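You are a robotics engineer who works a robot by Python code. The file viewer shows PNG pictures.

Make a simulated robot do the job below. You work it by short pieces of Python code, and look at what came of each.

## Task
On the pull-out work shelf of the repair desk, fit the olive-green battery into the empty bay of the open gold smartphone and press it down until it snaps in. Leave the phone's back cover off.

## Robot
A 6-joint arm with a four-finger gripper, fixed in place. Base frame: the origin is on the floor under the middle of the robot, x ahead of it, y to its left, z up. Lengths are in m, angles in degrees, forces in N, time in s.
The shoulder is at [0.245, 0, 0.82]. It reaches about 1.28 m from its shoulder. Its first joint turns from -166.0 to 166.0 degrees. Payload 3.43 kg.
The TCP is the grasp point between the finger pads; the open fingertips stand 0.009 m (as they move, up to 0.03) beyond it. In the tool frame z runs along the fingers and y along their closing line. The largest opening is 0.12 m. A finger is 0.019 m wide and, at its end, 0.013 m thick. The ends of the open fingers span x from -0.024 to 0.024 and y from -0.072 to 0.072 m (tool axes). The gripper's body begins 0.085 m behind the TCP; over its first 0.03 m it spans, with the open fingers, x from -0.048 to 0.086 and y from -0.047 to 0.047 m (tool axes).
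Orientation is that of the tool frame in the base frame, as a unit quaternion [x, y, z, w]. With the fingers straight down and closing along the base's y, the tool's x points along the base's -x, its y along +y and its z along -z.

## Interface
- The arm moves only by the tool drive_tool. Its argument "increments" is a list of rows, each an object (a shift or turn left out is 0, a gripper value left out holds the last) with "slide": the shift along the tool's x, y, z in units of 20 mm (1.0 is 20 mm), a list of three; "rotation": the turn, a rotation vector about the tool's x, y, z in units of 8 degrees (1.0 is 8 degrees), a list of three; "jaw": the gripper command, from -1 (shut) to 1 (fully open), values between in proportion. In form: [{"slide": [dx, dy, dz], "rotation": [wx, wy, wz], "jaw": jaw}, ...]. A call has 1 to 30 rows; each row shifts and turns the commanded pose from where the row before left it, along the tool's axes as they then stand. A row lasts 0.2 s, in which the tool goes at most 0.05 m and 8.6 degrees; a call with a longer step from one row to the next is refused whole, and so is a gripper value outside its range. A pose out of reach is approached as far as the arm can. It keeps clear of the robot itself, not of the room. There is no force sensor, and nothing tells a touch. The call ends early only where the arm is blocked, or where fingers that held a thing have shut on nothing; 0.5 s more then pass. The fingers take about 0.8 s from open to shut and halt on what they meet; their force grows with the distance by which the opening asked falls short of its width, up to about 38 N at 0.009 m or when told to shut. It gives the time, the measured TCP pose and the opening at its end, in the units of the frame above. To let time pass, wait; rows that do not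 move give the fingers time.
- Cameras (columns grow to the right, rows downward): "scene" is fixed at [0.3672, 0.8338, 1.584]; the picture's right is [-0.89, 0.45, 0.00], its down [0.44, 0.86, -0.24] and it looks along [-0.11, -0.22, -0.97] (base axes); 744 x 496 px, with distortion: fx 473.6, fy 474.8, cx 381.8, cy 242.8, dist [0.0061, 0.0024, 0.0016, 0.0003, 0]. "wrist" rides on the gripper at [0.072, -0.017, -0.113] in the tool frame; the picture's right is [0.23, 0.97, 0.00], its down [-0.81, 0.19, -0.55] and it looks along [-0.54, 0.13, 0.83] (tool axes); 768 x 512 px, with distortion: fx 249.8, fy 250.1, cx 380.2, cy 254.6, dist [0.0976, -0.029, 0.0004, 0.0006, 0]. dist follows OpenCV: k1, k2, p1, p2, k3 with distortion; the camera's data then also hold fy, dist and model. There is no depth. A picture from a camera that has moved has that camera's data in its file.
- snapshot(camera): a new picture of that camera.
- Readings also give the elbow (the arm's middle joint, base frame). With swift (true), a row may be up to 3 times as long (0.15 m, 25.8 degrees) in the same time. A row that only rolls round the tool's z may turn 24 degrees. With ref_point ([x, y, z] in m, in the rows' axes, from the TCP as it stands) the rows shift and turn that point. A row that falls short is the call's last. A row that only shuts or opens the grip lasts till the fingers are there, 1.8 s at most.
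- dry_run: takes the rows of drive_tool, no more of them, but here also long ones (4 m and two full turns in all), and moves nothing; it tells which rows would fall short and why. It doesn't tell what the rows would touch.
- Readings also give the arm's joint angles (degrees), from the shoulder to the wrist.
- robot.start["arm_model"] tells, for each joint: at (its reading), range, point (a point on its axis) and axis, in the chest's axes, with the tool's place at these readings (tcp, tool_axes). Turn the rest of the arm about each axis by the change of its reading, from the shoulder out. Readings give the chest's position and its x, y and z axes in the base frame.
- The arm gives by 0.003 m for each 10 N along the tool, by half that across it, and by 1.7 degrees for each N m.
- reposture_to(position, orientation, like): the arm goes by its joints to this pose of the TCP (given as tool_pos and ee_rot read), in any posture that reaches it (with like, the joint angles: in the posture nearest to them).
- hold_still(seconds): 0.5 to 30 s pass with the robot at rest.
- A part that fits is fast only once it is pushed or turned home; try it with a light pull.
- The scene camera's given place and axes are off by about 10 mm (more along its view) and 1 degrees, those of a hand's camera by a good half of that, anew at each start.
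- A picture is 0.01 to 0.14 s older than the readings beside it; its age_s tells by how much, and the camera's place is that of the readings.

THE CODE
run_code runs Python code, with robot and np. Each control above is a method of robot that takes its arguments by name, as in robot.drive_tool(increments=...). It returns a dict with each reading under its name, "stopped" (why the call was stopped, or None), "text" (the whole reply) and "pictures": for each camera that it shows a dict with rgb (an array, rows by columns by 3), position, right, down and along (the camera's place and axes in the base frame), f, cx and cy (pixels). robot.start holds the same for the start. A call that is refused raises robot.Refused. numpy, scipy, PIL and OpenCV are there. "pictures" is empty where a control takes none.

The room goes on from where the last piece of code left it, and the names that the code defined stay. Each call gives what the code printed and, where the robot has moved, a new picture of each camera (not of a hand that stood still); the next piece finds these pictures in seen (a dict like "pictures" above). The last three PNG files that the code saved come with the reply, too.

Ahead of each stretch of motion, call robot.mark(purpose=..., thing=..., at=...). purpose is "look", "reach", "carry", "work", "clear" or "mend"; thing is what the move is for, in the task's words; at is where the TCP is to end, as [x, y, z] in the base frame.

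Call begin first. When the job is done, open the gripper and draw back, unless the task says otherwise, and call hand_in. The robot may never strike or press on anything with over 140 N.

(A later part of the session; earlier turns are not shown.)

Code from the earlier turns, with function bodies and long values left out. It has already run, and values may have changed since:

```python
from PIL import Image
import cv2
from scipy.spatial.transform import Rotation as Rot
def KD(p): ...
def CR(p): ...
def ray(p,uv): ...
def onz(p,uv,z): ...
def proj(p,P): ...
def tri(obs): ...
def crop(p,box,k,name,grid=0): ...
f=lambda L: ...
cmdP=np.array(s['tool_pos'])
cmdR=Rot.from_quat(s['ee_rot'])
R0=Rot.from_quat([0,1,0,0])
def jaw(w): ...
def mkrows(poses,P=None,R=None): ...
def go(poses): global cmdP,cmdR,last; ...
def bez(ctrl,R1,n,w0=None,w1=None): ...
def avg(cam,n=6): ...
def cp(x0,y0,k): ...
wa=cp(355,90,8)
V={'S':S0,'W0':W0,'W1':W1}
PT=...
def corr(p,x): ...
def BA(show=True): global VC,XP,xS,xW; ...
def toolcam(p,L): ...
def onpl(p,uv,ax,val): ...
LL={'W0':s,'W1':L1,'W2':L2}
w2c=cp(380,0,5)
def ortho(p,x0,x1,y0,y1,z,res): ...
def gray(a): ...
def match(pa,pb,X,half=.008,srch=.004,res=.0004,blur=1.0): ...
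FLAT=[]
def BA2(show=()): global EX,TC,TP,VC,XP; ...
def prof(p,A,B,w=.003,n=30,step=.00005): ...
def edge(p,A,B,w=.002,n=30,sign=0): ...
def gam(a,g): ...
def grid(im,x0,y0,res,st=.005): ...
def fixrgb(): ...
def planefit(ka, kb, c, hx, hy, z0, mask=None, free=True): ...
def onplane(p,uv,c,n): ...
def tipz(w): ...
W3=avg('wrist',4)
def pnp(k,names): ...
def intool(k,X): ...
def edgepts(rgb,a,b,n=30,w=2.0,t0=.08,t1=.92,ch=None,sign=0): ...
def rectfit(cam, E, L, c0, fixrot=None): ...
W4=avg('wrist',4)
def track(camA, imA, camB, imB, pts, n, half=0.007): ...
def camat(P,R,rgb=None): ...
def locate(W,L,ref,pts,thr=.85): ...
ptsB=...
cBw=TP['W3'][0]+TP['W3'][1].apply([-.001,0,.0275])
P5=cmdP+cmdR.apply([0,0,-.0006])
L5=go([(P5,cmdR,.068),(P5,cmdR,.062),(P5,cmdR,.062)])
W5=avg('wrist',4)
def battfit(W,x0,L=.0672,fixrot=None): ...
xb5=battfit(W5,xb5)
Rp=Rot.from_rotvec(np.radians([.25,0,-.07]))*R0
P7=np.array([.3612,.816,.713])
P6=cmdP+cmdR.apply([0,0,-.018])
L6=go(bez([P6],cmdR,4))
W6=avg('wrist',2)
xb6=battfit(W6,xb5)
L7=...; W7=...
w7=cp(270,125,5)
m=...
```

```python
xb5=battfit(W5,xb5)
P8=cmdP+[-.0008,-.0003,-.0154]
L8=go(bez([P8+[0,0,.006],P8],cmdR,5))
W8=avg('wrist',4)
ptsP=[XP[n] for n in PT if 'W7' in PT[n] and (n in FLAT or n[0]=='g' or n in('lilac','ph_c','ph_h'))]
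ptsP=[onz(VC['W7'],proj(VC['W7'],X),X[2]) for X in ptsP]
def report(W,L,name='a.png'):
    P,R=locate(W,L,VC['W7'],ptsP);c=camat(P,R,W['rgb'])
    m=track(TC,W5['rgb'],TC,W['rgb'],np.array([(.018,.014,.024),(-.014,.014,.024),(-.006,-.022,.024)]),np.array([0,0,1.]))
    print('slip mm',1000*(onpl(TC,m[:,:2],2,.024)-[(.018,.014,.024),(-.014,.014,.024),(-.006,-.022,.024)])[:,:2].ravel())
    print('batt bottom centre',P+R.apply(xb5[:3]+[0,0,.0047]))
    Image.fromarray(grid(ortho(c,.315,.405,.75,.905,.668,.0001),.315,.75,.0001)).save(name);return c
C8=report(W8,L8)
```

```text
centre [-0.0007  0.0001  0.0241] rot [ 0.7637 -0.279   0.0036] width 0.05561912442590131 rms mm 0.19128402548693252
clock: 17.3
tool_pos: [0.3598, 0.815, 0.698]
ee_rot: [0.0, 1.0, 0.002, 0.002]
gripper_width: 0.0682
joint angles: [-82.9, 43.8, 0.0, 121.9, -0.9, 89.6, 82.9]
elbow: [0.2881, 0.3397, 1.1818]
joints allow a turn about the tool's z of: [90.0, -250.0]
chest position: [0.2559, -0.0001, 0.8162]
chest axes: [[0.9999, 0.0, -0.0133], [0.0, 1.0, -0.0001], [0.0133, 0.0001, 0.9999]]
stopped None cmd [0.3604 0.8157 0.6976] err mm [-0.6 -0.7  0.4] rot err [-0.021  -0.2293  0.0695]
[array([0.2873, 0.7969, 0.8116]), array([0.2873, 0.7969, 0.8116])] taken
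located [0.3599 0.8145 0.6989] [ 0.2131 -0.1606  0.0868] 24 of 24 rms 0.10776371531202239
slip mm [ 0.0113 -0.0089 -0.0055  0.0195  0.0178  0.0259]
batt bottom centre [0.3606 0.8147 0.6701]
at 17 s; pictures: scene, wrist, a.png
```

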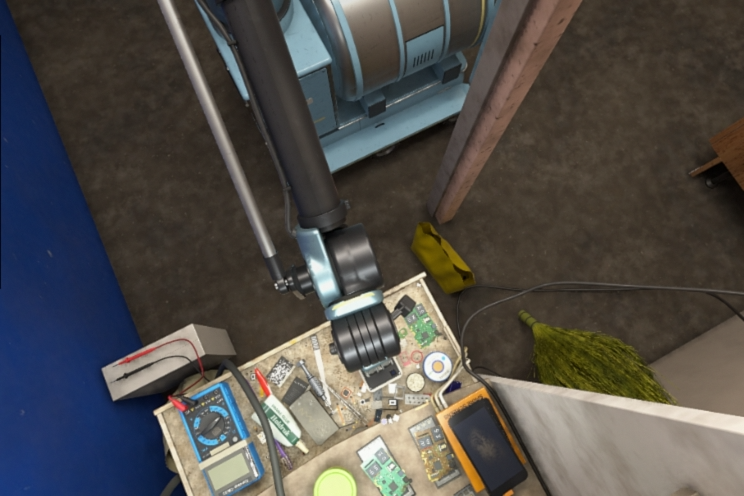

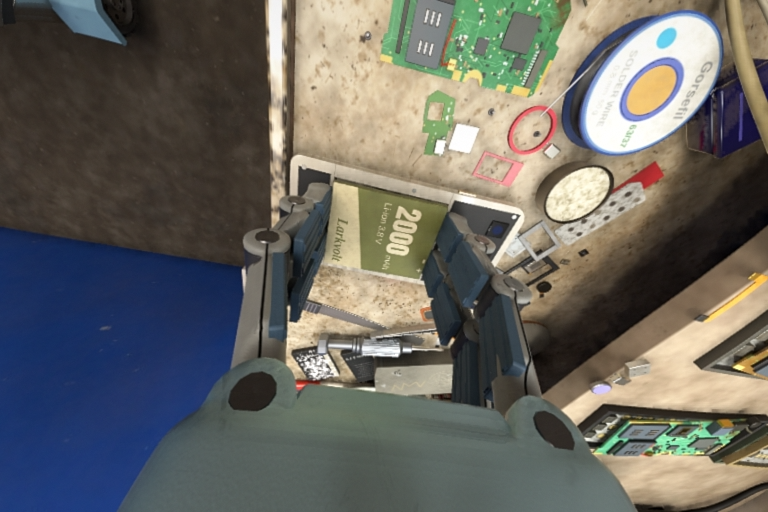

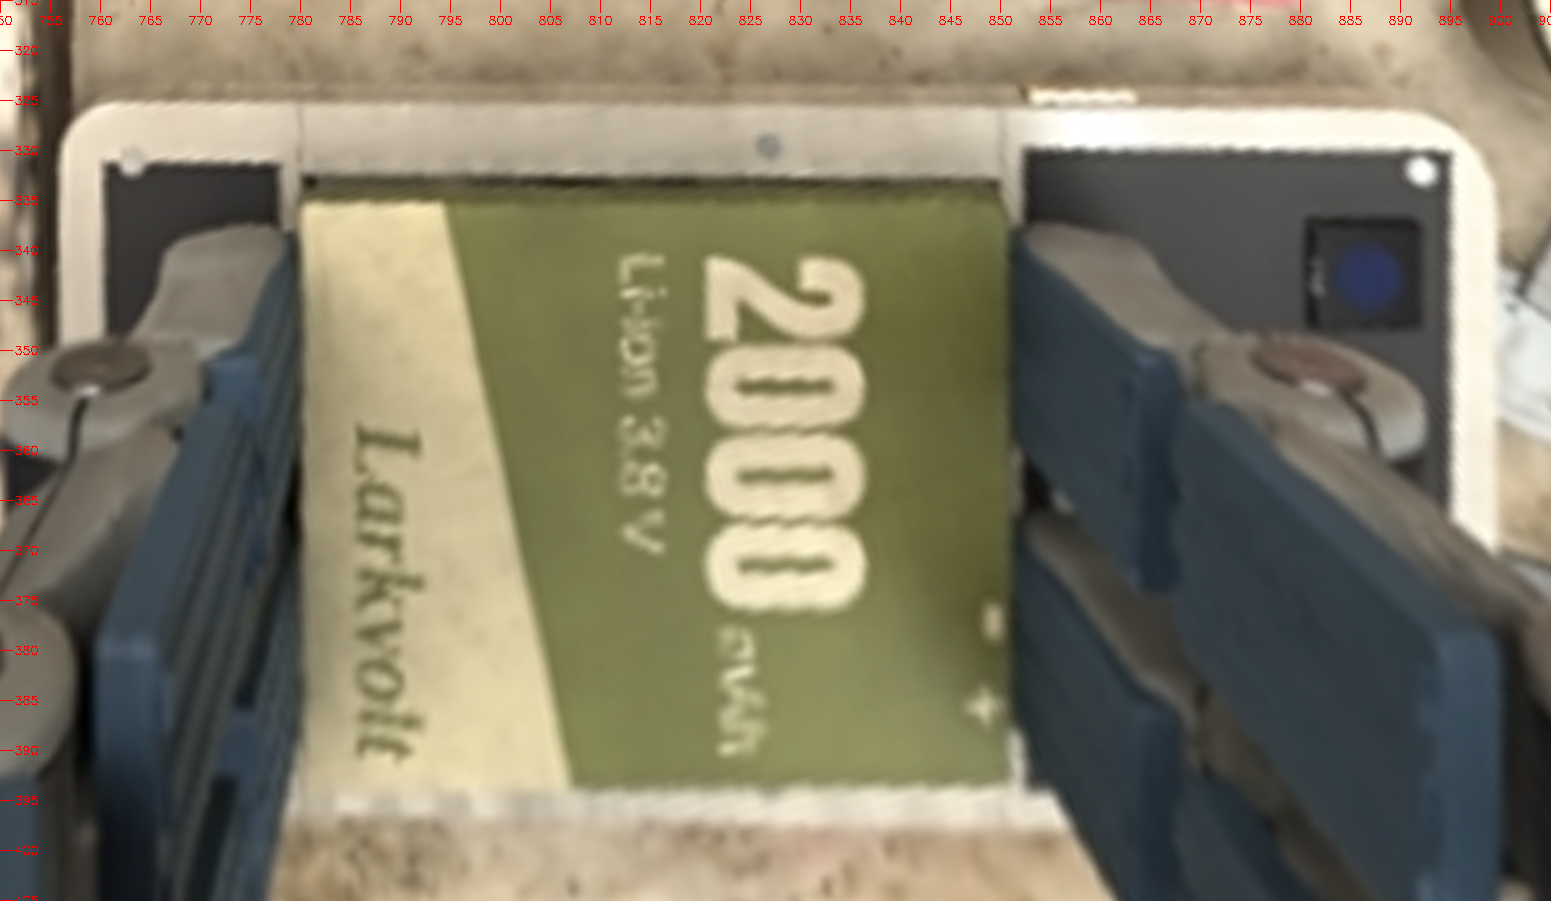

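```python
P9=cmdP+[.0007,.0002,-.0032]
L9=go([(cmdP+[.0006,.0002,-.0008],cmdR),(cmdP+[.0007,.0002,-.0021],cmdR),(P9,cmdR)])
W9=avg('wrist',4);C9=report(W9,L9)
```

```text
clock: 18.1
tool_pos: [0.3591, 0.8152, 0.6986]
ee_rot: [-0.001, 1.0, 0.004, 0.0]
gripper_width: 0.0682
joint angles: [-82.8, 43.8, 0.0, 122.0, -0.8, 89.4, 82.7]
elbow: [0.2881, 0.3397, 1.1818]
joints allow a turn about the tool's z of: [90.0, -250.0]
chest position: [0.2559, -0.0002, 0.8162]
chest axes: [[0.9999, 0.0, -0.0131], [0.0, 1.0, 0.0], [0.0131, 0.0, 0.9999]]
stopped None cmd [0.3611 0.8159 0.6944] err mm [-2.  -0.7  4.2] rot err [ 0.2084 -0.0005  0.1846]
[array([0.2885, 0.7966, 0.8111]), array([0.2885, 0.7966, 0.8111])] taken
located [0.3609 0.8146 0.6977] [ 0.4248 -0.0723  0.1194] 24 of 24 rms 0.16365336359520996
slip mm [ 0.0143 -0.0075 -0.0042  0.0227  0.0181  0.0309]
batt bottom centre [0.3616 0.815  0.6689]
at 18 s; pictures: scene, wrist, a.png
```

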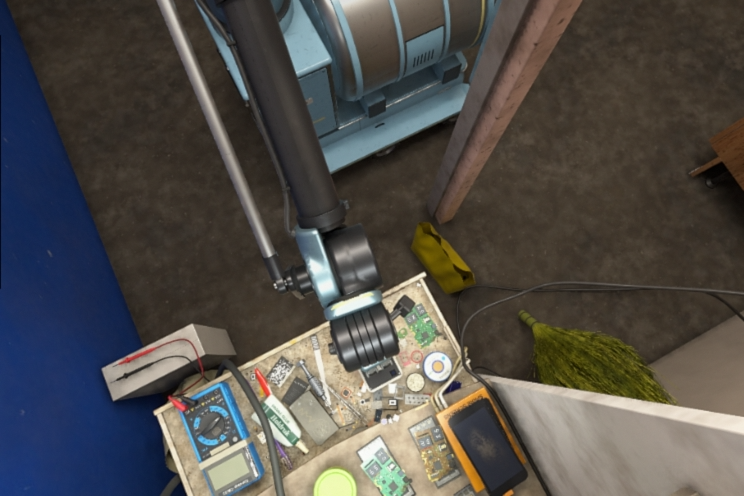

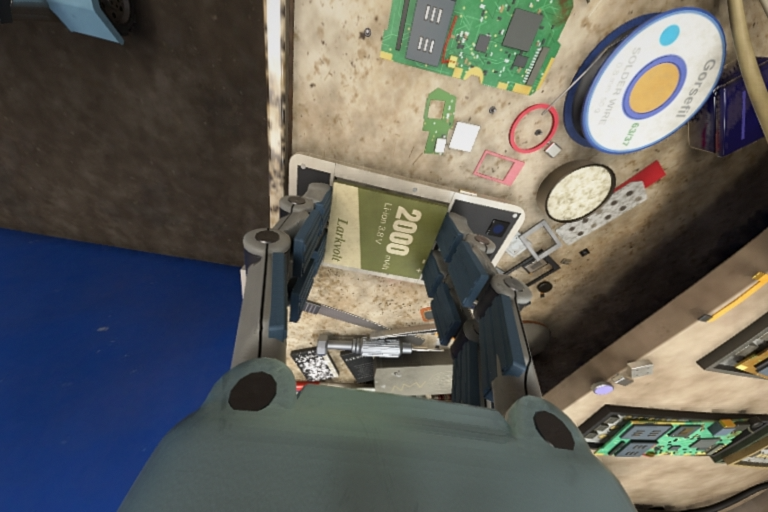

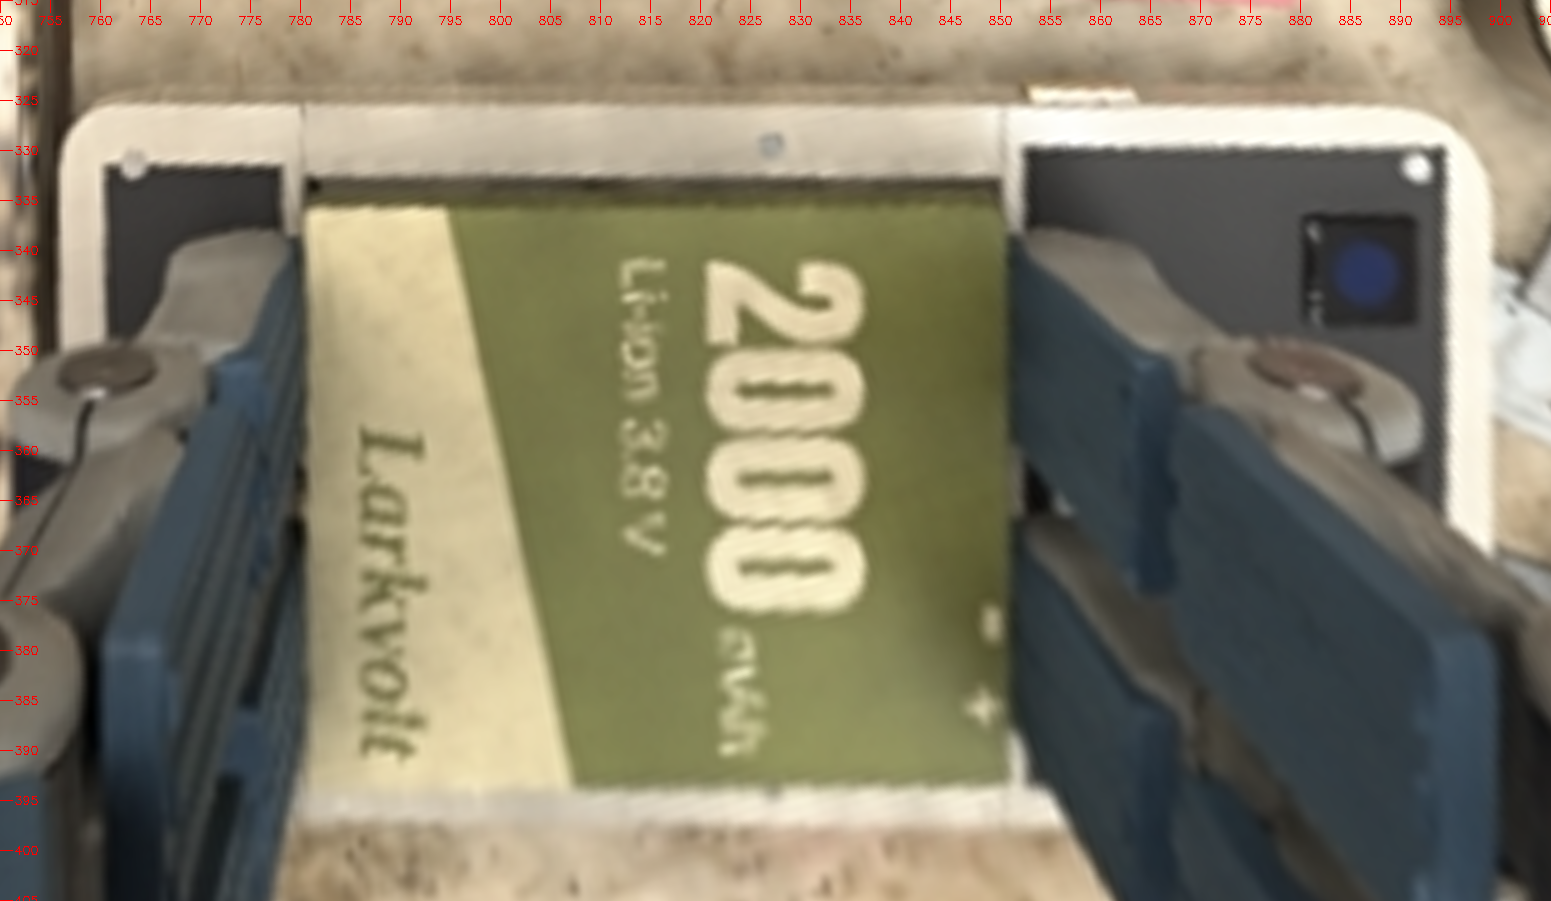

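```python
ptsS=[X for X in ptsP if not(.32<X[0]<.4 and .75<X[1]<.9)]+[np.array(a) for a in[(.48,.79,.668),(.475,.84,.672),(.5,.89,.679),(.53,.785,.661),(.45,.77,.659),(.26,.785,.658),(.345,.92,.66),(.25,.865,.66)]]
P8t,R8t=locate(W8,L8,VC['W7'],ptsS);C8=camat(P8t,R8t,W8['rgb'])
P9t,R9t=locate(W9,L9,C8,ptsS);C9=camat(P9t,R9t,W9['rgb'])
pp=np.array([(.3305,.762,.6686),(.3285,.827,.668),(.330,.893,.6686),(.328,.8535,.6686),(.341,.886,.67),(.360,.897,.668)])
for a,b in((VC['W7'],C8),(C8,C9)):
    m=track(a,a['rgb'],b,b['rgb'],pp,np.array([0,0,1.]),half=.0035)
    print(np.c_[1000*(np.array([onz(b,u[:2],X[2]) for u,X in zip(m,pp)])-pp)[:,:2],m[:,2]])
for c in(VC['W7'],C8,C9):
    for ya,yb_ in((.783,.792),(.835,.846)):
        o,P,I,nn=prof(c,(.335,ya,.668),(.335,yb_,.668),.009,step=.0003);sl=slice(18,38) if c is not VC['W7'] else np.r_[18:27,42:58]
        print(np.round(335+o[sl]*1000,1).tolist());print(I.mean(0)[sl,1].round().astype(int).tolist());print(I.mean(0)[sl,2].round().astype(int).tolist())
Image.fromarray(np.vstack([np.array(Image.fromarray(gam(W['rgb'],.7)).crop((315,162,475,222)).resize((1600,600),Image.BICUBIC)) for W in(W8,W9)])).save('a.png')
Image.fromarray(np.vstack([np.array(Image.fromarray(W['rgb']).crop((300,240,460,300)).resize((1600,600),Image.BICUBIC)) for W in(W8,W9)])).save('b.png')
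```

```text
located [0.3599 0.8145 0.6989] [ 0.2158 -0.1428  0.0743] 29 of 30 rms 0.47685587463980994
located [0.3609 0.8146 0.6977] [ 0.412  -0.0289  0.1227] 29 of 30 rms 0.5041887007448415
[[  -0.0714   -0.0216    0.9966]
 [  -0.1563   -0.0483    0.8616]
 [  -0.0098    0.0673    0.9878]
 [   0.0456    0.0656    0.9891]
 [  -2.9405   -4.9715    0.6439]
 [ -68.8435 -261.0629    0.    ]]
[[ 0.2585  0.0616  0.9979]
 [ 0.1028  0.2484  0.8978]
 [-0.3387 -0.4278  0.9783]
 [-0.1905  0.1117  0.9804]
 [-0.3374 -0.0137  0.937 ]
 [-0.0872 -0.4083  0.9954]]
[331.4, 331.7, 332.0, 332.3, 332.6, 332.9, 333.2, 333.5, 333.8, 338.6, 338.9, 339.2, 339.5, 339.8, 340.1, 340.4, 340.7, 341.0, 341.3, 341.6, 341.9, 342.2, 342.5, 342.8, 343.1]
[183, 181, 171, 152, 131, 115, 107, 107, 109, 124, 125, 126, 127, 126, 121, 113, 105, 98, 97, 109, 137, 172, 200, 214, 216]
[163, 160, 151, 134, 114, 98, 92, 92, 95, 112, 112, 113, 112, 109, 102, 90, 78, 67, 62, 71, 97, 130, 157, 169, 170]
[331.4, 331.7, 332.0, 332.3, 332.6, 332.9, 333.2, 333.5, 333.8, 338.6, 338.9, 339.2, 339.5, 339.8, 340.1, 340.4, 340.7, 341.0, 341.3, 341.6, 341.9, 342.2, 342.5, 342.8, 343.1]
[192, 192, 190, 182, 164, 143, 125, 117, 116, 124, 124, 122, 117, 109, 102, 99, 99, 100, 101, 105, 109, 114, 119, 122, 123]
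[171, 172, 170, 162, 146, 125, 108, 101, 100, 112, 111, 108, 101, 91, 80, 73, 69, 67, 65, 65, 67, 70, 73, 75, 76]
[331.4, 331.7, 332.0, 332.3, 332.6, 332.9, 333.2, 333.5, 333.8, 334.1, 334.4, 334.7, 335.0, 335.3, 335.6, 335.9, 336.2, 336.5, 336.8, 337.1]
[171, 167, 153, 128, 99, 78, 73, 79, 86, 89, 90, 99, 127, 168, 202, 218, 219, 217, 215, 215]
[151, 148, 135, 111, 83, 62, 55, 58, 62, 61, 59, 64, 89, 127, 159, 173, 173, 170, 168, 167]
[331.4, 331.7, 332.0, 332.3, 332.6, 332.9, 333.2, 333.5, 333.8, 334.1, 334.4, 334.7, 335.0, 335.3, 335.6, 335.9, 336.2, 336.5, 336.8, 337.1]
[170, 170, 168, 155, 128, 97, 78, 76, 82, 89, 93, 98, 106, 115, 120, 123, 123, 123, 122, 122]
[150, 151, 149, 137, 110, 79, 58, 53, 56, 59, 59, 60, 65, 71, 74, 76, 76, 75, 74, 74]
[331.4, 331.7, 332.0, 332.3, 332.6, 332.9, 333.2, 333.5, 333.8, 334.1, 334.4, 334.7, 335.0, 335.3, 335.6, 335.9, 336.2, 336.5, 336.8, 337.1]
[186, 186, 179, 159, 127, 96, 80, 77, 80, 84, 86, 85, 87, 104, 141, 184, 212, 222, 220, 218]
[165, 165, 159, 141, 110, 80, 64, 61, 62, 63, 62, 57, 56, 68, 102, 142, 169, 176, 173, 170]
[331.4, 331.7, 332.0, 332.3, 332.6, 332.9, 333.2, 333.5, 333.8, 334.1, 334.4, 334.7, 335.0, 335.3, 335.6, 335.9, 336.2, 336.5, 336.8, 337.1]
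[182, 182, 177, 160, 132, 100, 79, 72, 76, 82, 85, 86, 90, 98, 109, 117, 123, 124, 124, 124]
[162, 162, 158, 142, 115, 84, 62, 54, 56, 59, 58, 55, 54, 59, 66, 73, 76, 77, 77, 76]
at 18 s; pictures: a.png, b.png
```

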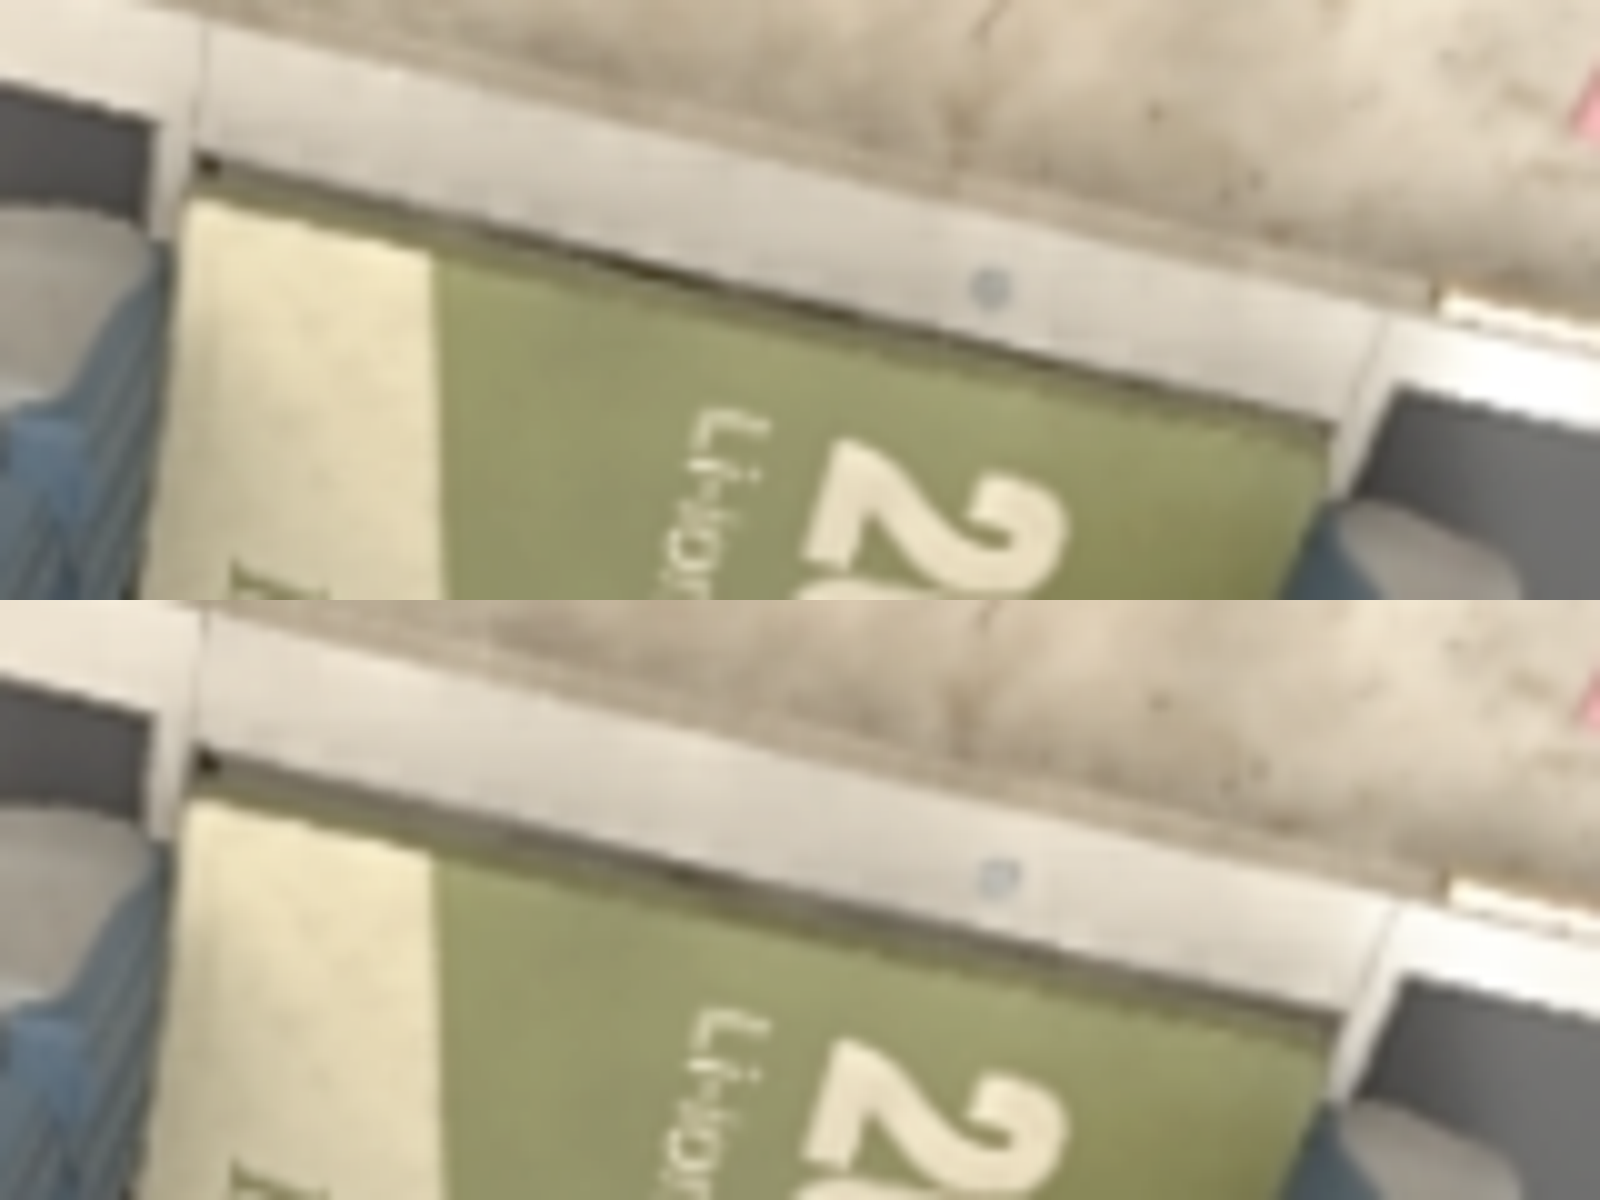

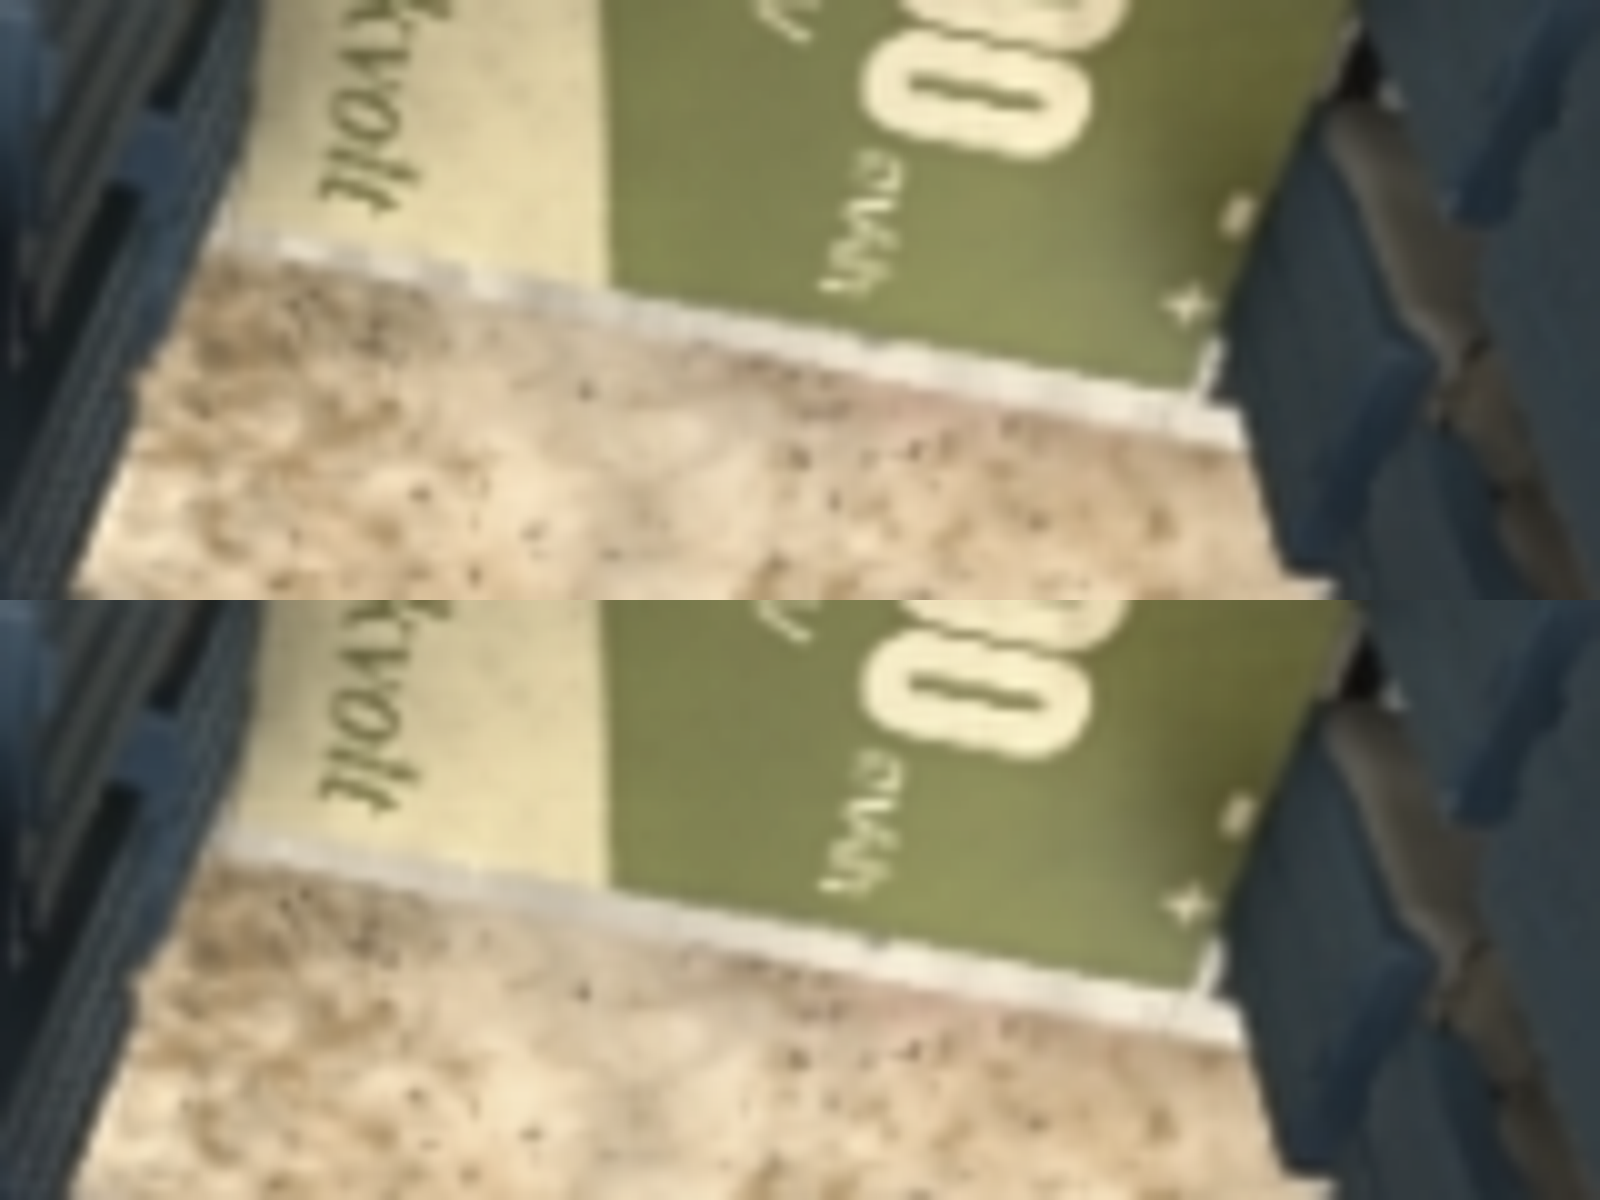

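```python
def blob(p,X,r=.0022,sg=1):
    res=.0001
    for it in range(3):
        g=gray(ortho(p,X[0]-r,X[0]+r+res/2,X[1]-r,X[1]+r+res/2,X[2],res))*sg;n=g.shape[0];ii,jj=np.mgrid[:n,:n]-(n-1)/2
        w=np.clip(g-(g.max()+g.min())/2,0,None)*(ii**2+jj**2<(r/res*.8)**2)
        X=np.array(X)+[(w*ii).sum()/w.sum()*res,(w*jj).sum()/w.sum()*res,0]
    return proj(p,X)
print('screw far +x',tri([(VC[k],blob(VC[k],XP['ph_screw2'])) for k in('W1','W2','W3')]))
print('screw far -x',tri([(c,blob(c,XP['ph_screw'])) for c in(VC['W1'],VC['W7'],C8)]))
for nm,c,hx,hy in[('sim',(.369,.863),.020,.009),('label',(.361,.815),.022,.027),('shelf',(.415,.82),.012,.03),('shelf',(.312,.80),.008,.03)]:print(nm,planefit('W1','S',c,hx,hy,.667 if nm!='shelf' else .658,free=False))
zz=.668
ED={'-x outer n':((.3254,.768),(.3254,.80),1),'-x outer f':((.3257,.82),(.3257,.848),1),'bay -x n':((.3327,.784),(.3327,.81),-1),'bay -x f':((.3327,.82),(.3327,.847),-1),'cover -x':((.330,.856),(.330,.888),-1),'+x outer n':((.397,.785),(.397,.81),-1),'+x outer f':((.3975,.82),(.3975,.853),-1),'near outer':((.335,.756),(.348,.756),1),'near cover':((.334,.7604),(.347,.7604),-1),'near cover2':((.332,.7779),(.337,.7779),1),'far cover1':((.331,.8524),(.337,.8524),-1),'far cover':((.337,.895),(.36,.895),1),'far outer':((.337,.8993),(.343,.8993),-1)}
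for n,(a,b,sg) in ED.items():print(n,[round(1000*edge(c,(*a,zz),(*b,zz),.0012,sign=sg)[0],2).item() for c in(VC['S'],VC['W1'],VC['W7'],C8,C9)])
for W in(W3,W4,W9):
    im=W['rgb'];print([np.round(proj(TC,(.025,sg*(.0341+.0127),-.0375)),1) for sg in(-1,1)])
    break
crop(W9,(235,215,300,260),12,'a.png');crop(W9,(480,262,545,307),12,'b.png')
```

```text
screw far +x (array([0.3914, 0.8907, 0.67  ]), [array([-0.1,  0. ]), array([-0.1,  0.8]), array([ 0.3, -1.1])])
screw far -x (array([0.3313, 0.8905, 0.6704]), [array([0., 0.]), array([-0. , -0.1]), array([-0.1,  0.1])])
sim (array([0.6694, 0.0011, 0.001 , 0.5555]), np.float64(7.486032492294018))
label (array([0.6628, 0.001 , 0.001 , 0.5721]), np.float64(6.436380914236512))
shelf (array([ 0.6582, -0.0018,  0.001 ,  0.4579]), np.float64(2.492705835325839))
shelf (array([0.6578, 0.001 , 0.001 , 0.4802]), np.float64(2.2502645617295385))
-x outer n [324.85, 325.29, 325.31, 325.22, 325.39]
-x outer f [325.1, 325.28, 325.56, 325.53, 325.46]
bay -x n [331.88, 332.47, 332.43, 332.45, 332.56]
bay -x f [331.91, 332.5, 332.7, 332.65, 332.63]
cover -x [329.51, 329.54, 329.88, 329.9, 329.63]
+x outer n [397.07, 397.01, 397.92, 396.77, 397.17]
+x outer f [397.31, 397.38, 397.99, 397.65, 397.53]
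near outer [755.41, 755.22, 755.81, 755.86, 755.84]
near cover [760.77, 760.02, 760.31, 760.34, 760.39]
near cover2 [777.22, 777.7, 777.92, 777.99, 778.2]
far cover1 [852.12, 852.27, 852.14, 852.27, 852.39]
far cover [894.12, 894.76, 894.95, 895.1, 894.7]
far outer [898.64, 899.56, 899.55, 899.78, 899.26]
[array([266.7, 235.6]), array([514.3, 283.9])]
at 18 s; pictures: a.png, b.png
```

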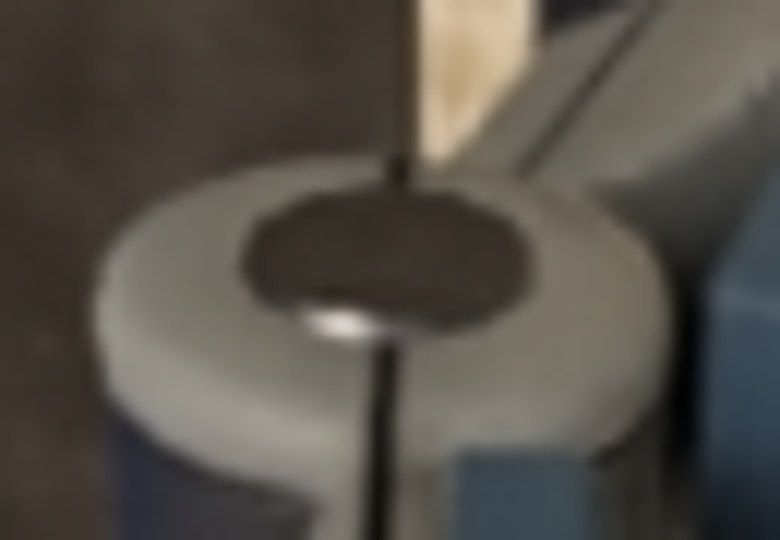

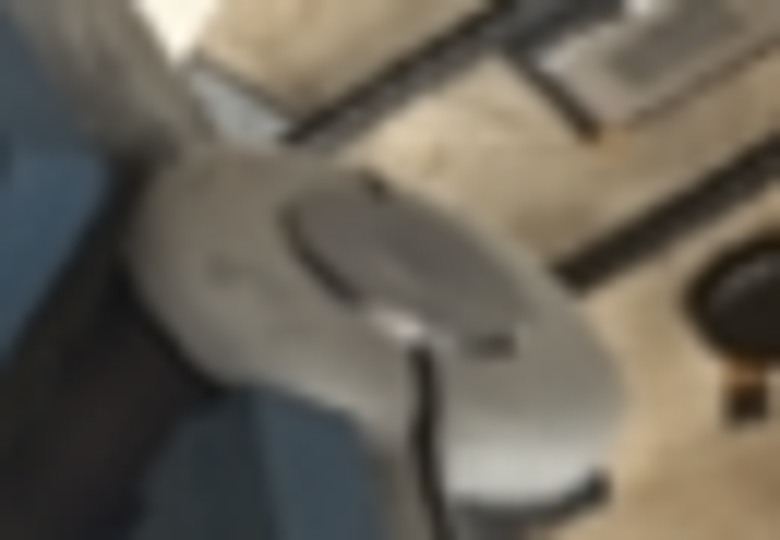

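```python
g8=cv2.cvtColor(W8['rgb'],cv2.COLOR_RGB2GRAY);g9=cv2.cvtColor(W9['rgb'],cv2.COLOR_RGB2GRAY)
def flowvis(Ca,Cb,name):
    ga=cv2.cvtColor(Ca['rgb'],cv2.COLOR_RGB2GRAY)
    mk=np.zeros_like(ga);mk[12:390,270:750]=255
    p0=cv2.goodFeaturesToTrack(ga,260,.01,9,mask=mk).reshape(-1,2)
    X=onz(Ca,p0,.662);m=track(Ca,Ca['rgb'],Cb,Cb['rgb'],X,np.array([0,0,1.]),half=.005)
    vis=cv2.resize(Ca['rgb'][0:400,250:768],None,fx=3,fy=3,interpolation=cv2.INTER_CUBIC)
    for a,b in zip(p0,m):
        if b[2]>.93 and np.linalg.norm(b[:2]-a)<3:
            A=(a-[250,0]+.5)*3;B=A+(b[:2]-a)*60
            cv2.circle(vis,tuple(A.astype(int).tolist()),3,(0,0,255),-1);cv2.line(vis,tuple(A.astype(int).tolist()),tuple(B.astype(int).tolist()),(255,0,0),2)
    Image.fromarray(vis).save(name)
flowvis(C8,C9,'a.png')
W9b=avg('wrist',4);locate(W9b,L9,C9,ptsP)
```

```text
[array([0.2885, 0.7966, 0.8111]), array([0.2885, 0.7966, 0.8111])] taken
located [0.3609 0.8146 0.6978] [ 0.4095 -0.0138  0.1256] 24 of 24 rms 0.0918572615091825
at 18 s; pictures: a.png
```

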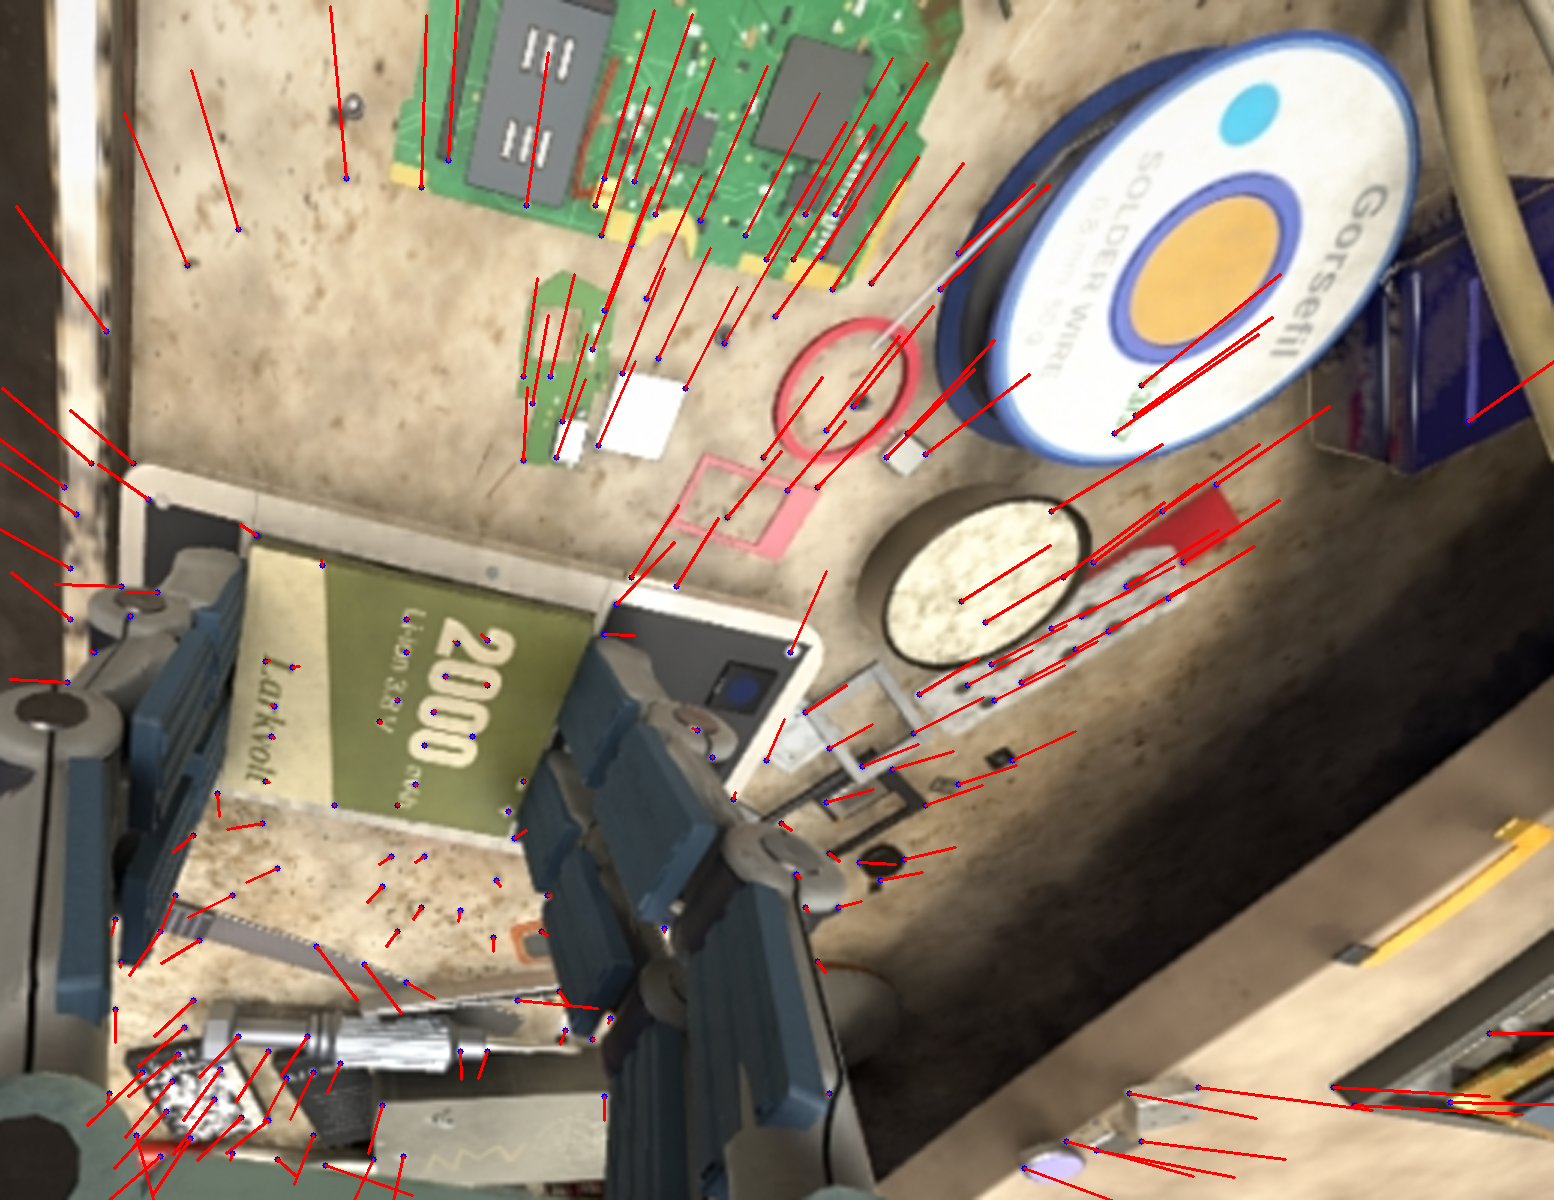

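```python
P10=cmdP+[-.0001,0,.0018]
L10=go([(P10,cmdR)])
W10=avg('wrist',4);C10=report(W10,L10)
for n,(a,b,sg) in ED.items():print(n,[round(1000*edge(c,(*a,zz),(*b,zz),.0012,sign=sg)[0],2).item() for c in(C8,C9,C10)])
print([edge(c,(.3355,.782,zz),(.3355,.793,zz),.0012,sign=1) for c in(C8,C9,C10)])
```

```text
clock: 18.5
tool_pos: [0.3594, 0.8153, 0.6987]
ee_rot: [-0.001, 1.0, 0.003, 0.0]
gripper_width: 0.0682
joint angles: [-82.8, 43.8, 0.0, 122.0, -0.8, 89.4, 82.7]
elbow: [0.2881, 0.3397, 1.1818]
joints allow a turn about the tool's z of: [90.0, -250.0]
chest position: [0.2559, -0.0001, 0.8162]
chest axes: [[0.9999, 0.0, -0.0132], [0.0, 1.0, 0.0], [0.0132, 0.0, 0.9999]]
stopped None cmd [0.361  0.8159 0.6962] err mm [-1.6 -0.6  2.5] rot err [ 0.0938 -0.0005  0.1846]
[array([0.2893, 0.7964, 0.8105]), array([0.2893, 0.7964, 0.8105])] taken
located [0.3612 0.8146 0.6977] [ 0.4346 -0.0417  0.1885] 24 of 24 rms 0.210527668829603
slip mm [ 0.0112 -0.0091 -0.0075  0.022   0.0145  0.0324]
batt bottom centre [0.3619 0.815  0.6689]
-x outer n [325.22, 325.39, 325.74]
-x outer f [325.53, 325.46, 325.75]
bay -x n [332.45, 332.56, 332.89]
bay -x f [332.65, 332.63, 332.92]
cover -x [329.9, 329.63, 329.88]
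+x outer n [396.77, 397.17, 397.4]
+x outer f [397.65, 397.53, 397.83]
near outer [755.86, 755.84, 755.83]
near cover [760.34, 760.39, 760.38]
near cover2 [777.99, 778.2, 778.18]
far cover1 [852.27, 852.39, 852.34]
far cover [895.1, 894.7, 894.65]
far outer [899.78, 899.26, 899.21]
[(np.float64(0.33523), np.float64(0.1)), (np.float64(0.33571), np.float64(-0.04)), (np.float64(0.33603), np.float64(0.02))]
at 19 s; pictures: scene, wrist, a.png
```

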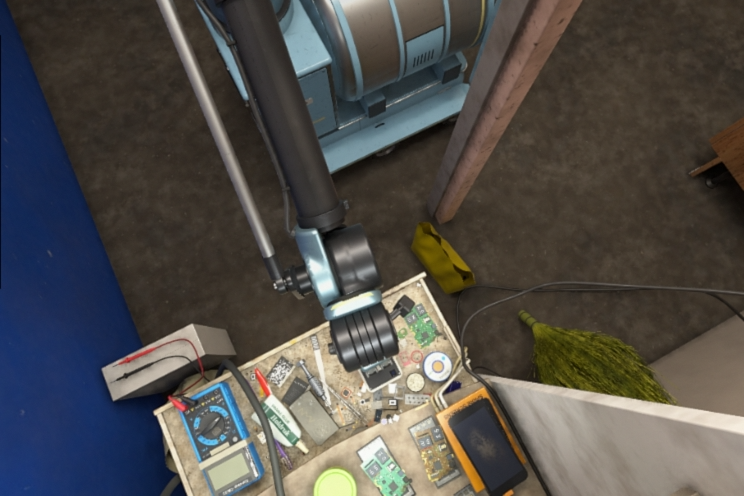

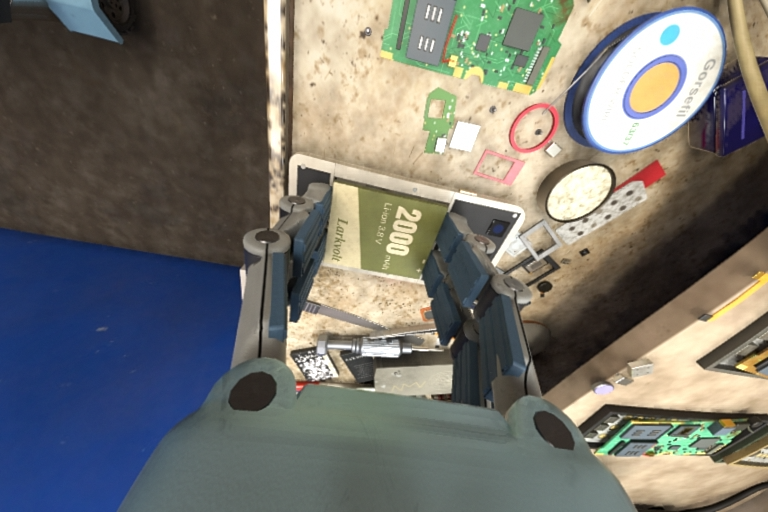

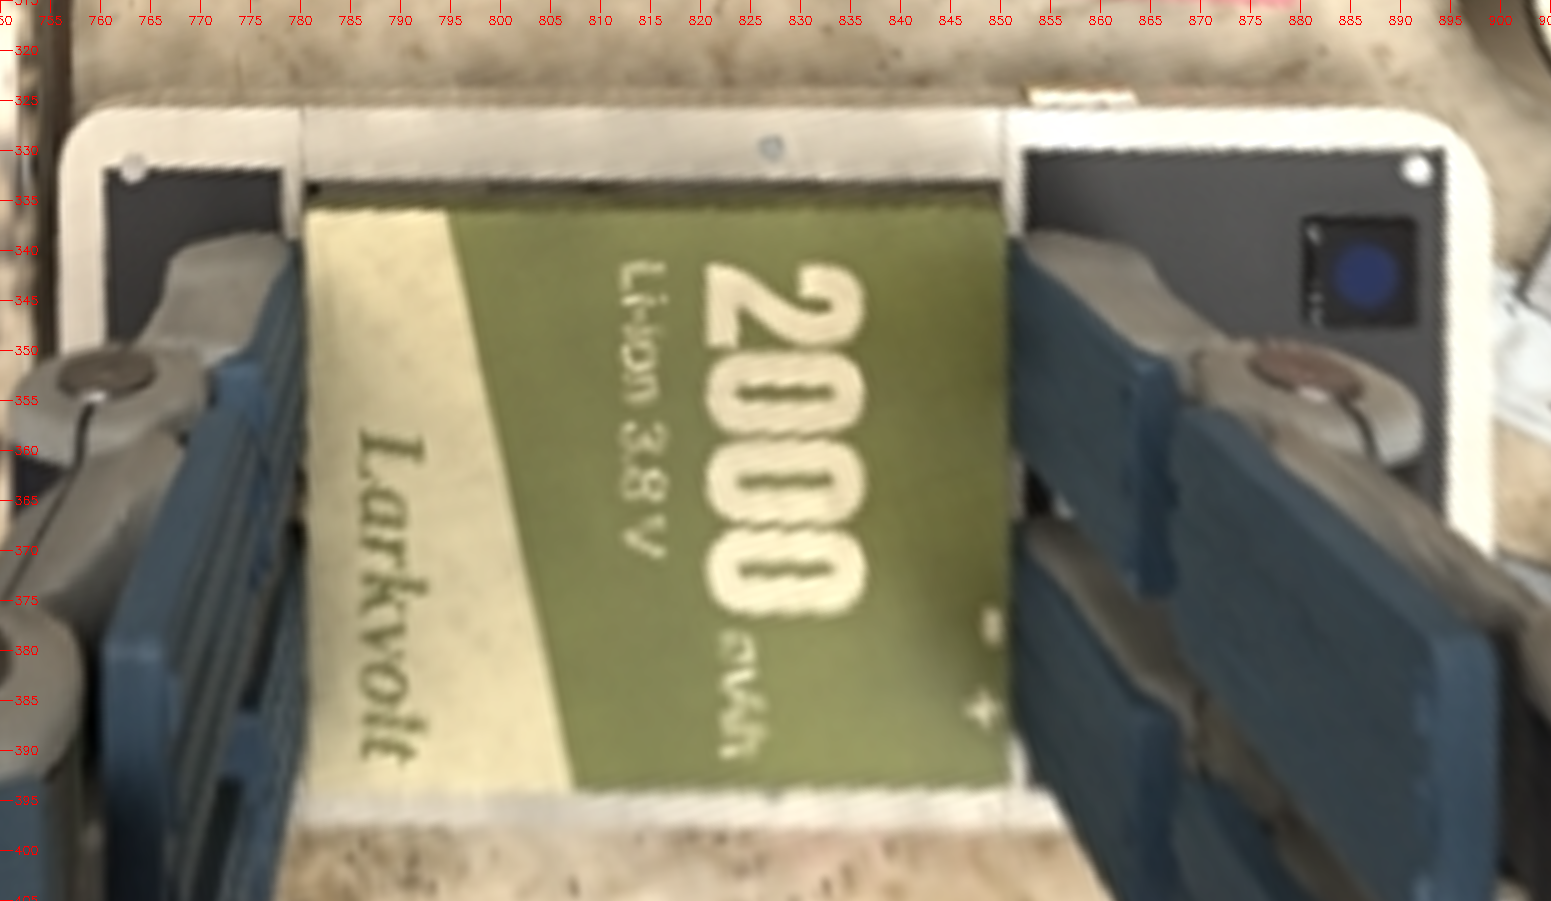

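```python
L11=go([(cmdP,cmdR,.071),(cmdP+[0,0,.0005],cmdR,.076),(cmdP+[0,0,.001],cmdR,.076)])
W11=avg('wrist',4)
def view(W,L,name='a.png',pts=None):
    P,R=locate(W,L,C8,ptsS if pts is None else pts);c=camat(P,R,W['rgb'])
    Image.fromarray(grid(ortho(c,.315,.405,.75,.905,.668,.0001),.315,.75,.0001)).save(name);return c
C11=view(W11,L11)
```

```text
clock: 19.8
tool_pos: [0.3603, 0.8128, 0.6991]
ee_rot: [0.0, 1.0, 0.003, 0.0]
gripper_width: 0.0764
joint angles: [-82.8, 43.7, 0.0, 122.0, -0.8, 89.4, 82.8]
elbow: [0.2882, 0.3396, 1.1786]
joints allow a turn about the tool's z of: [90.0, -250.0]
chest position: [0.2559, -0.0001, 0.8162]
chest axes: [[0.9999, 0.0, -0.0132], [0.0, 1.0, -0.0001], [0.0132, 0.0001, 0.9999]]
stopped None cmd [0.361  0.8159 0.6972] err mm [-0.7 -3.1  1.9] rot err [ 0.0938 -0.0002  0.07  ]
[array([0.2895, 0.7961, 0.8128]), array([0.2895, 0.7961, 0.8128])] taken
located [0.3612 0.8143 0.6985] [0.3562 0.0029 0.0567] 29 of 30 rms 0.6752137855113043
at 20 s; pictures: scene, wrist, a.png
```

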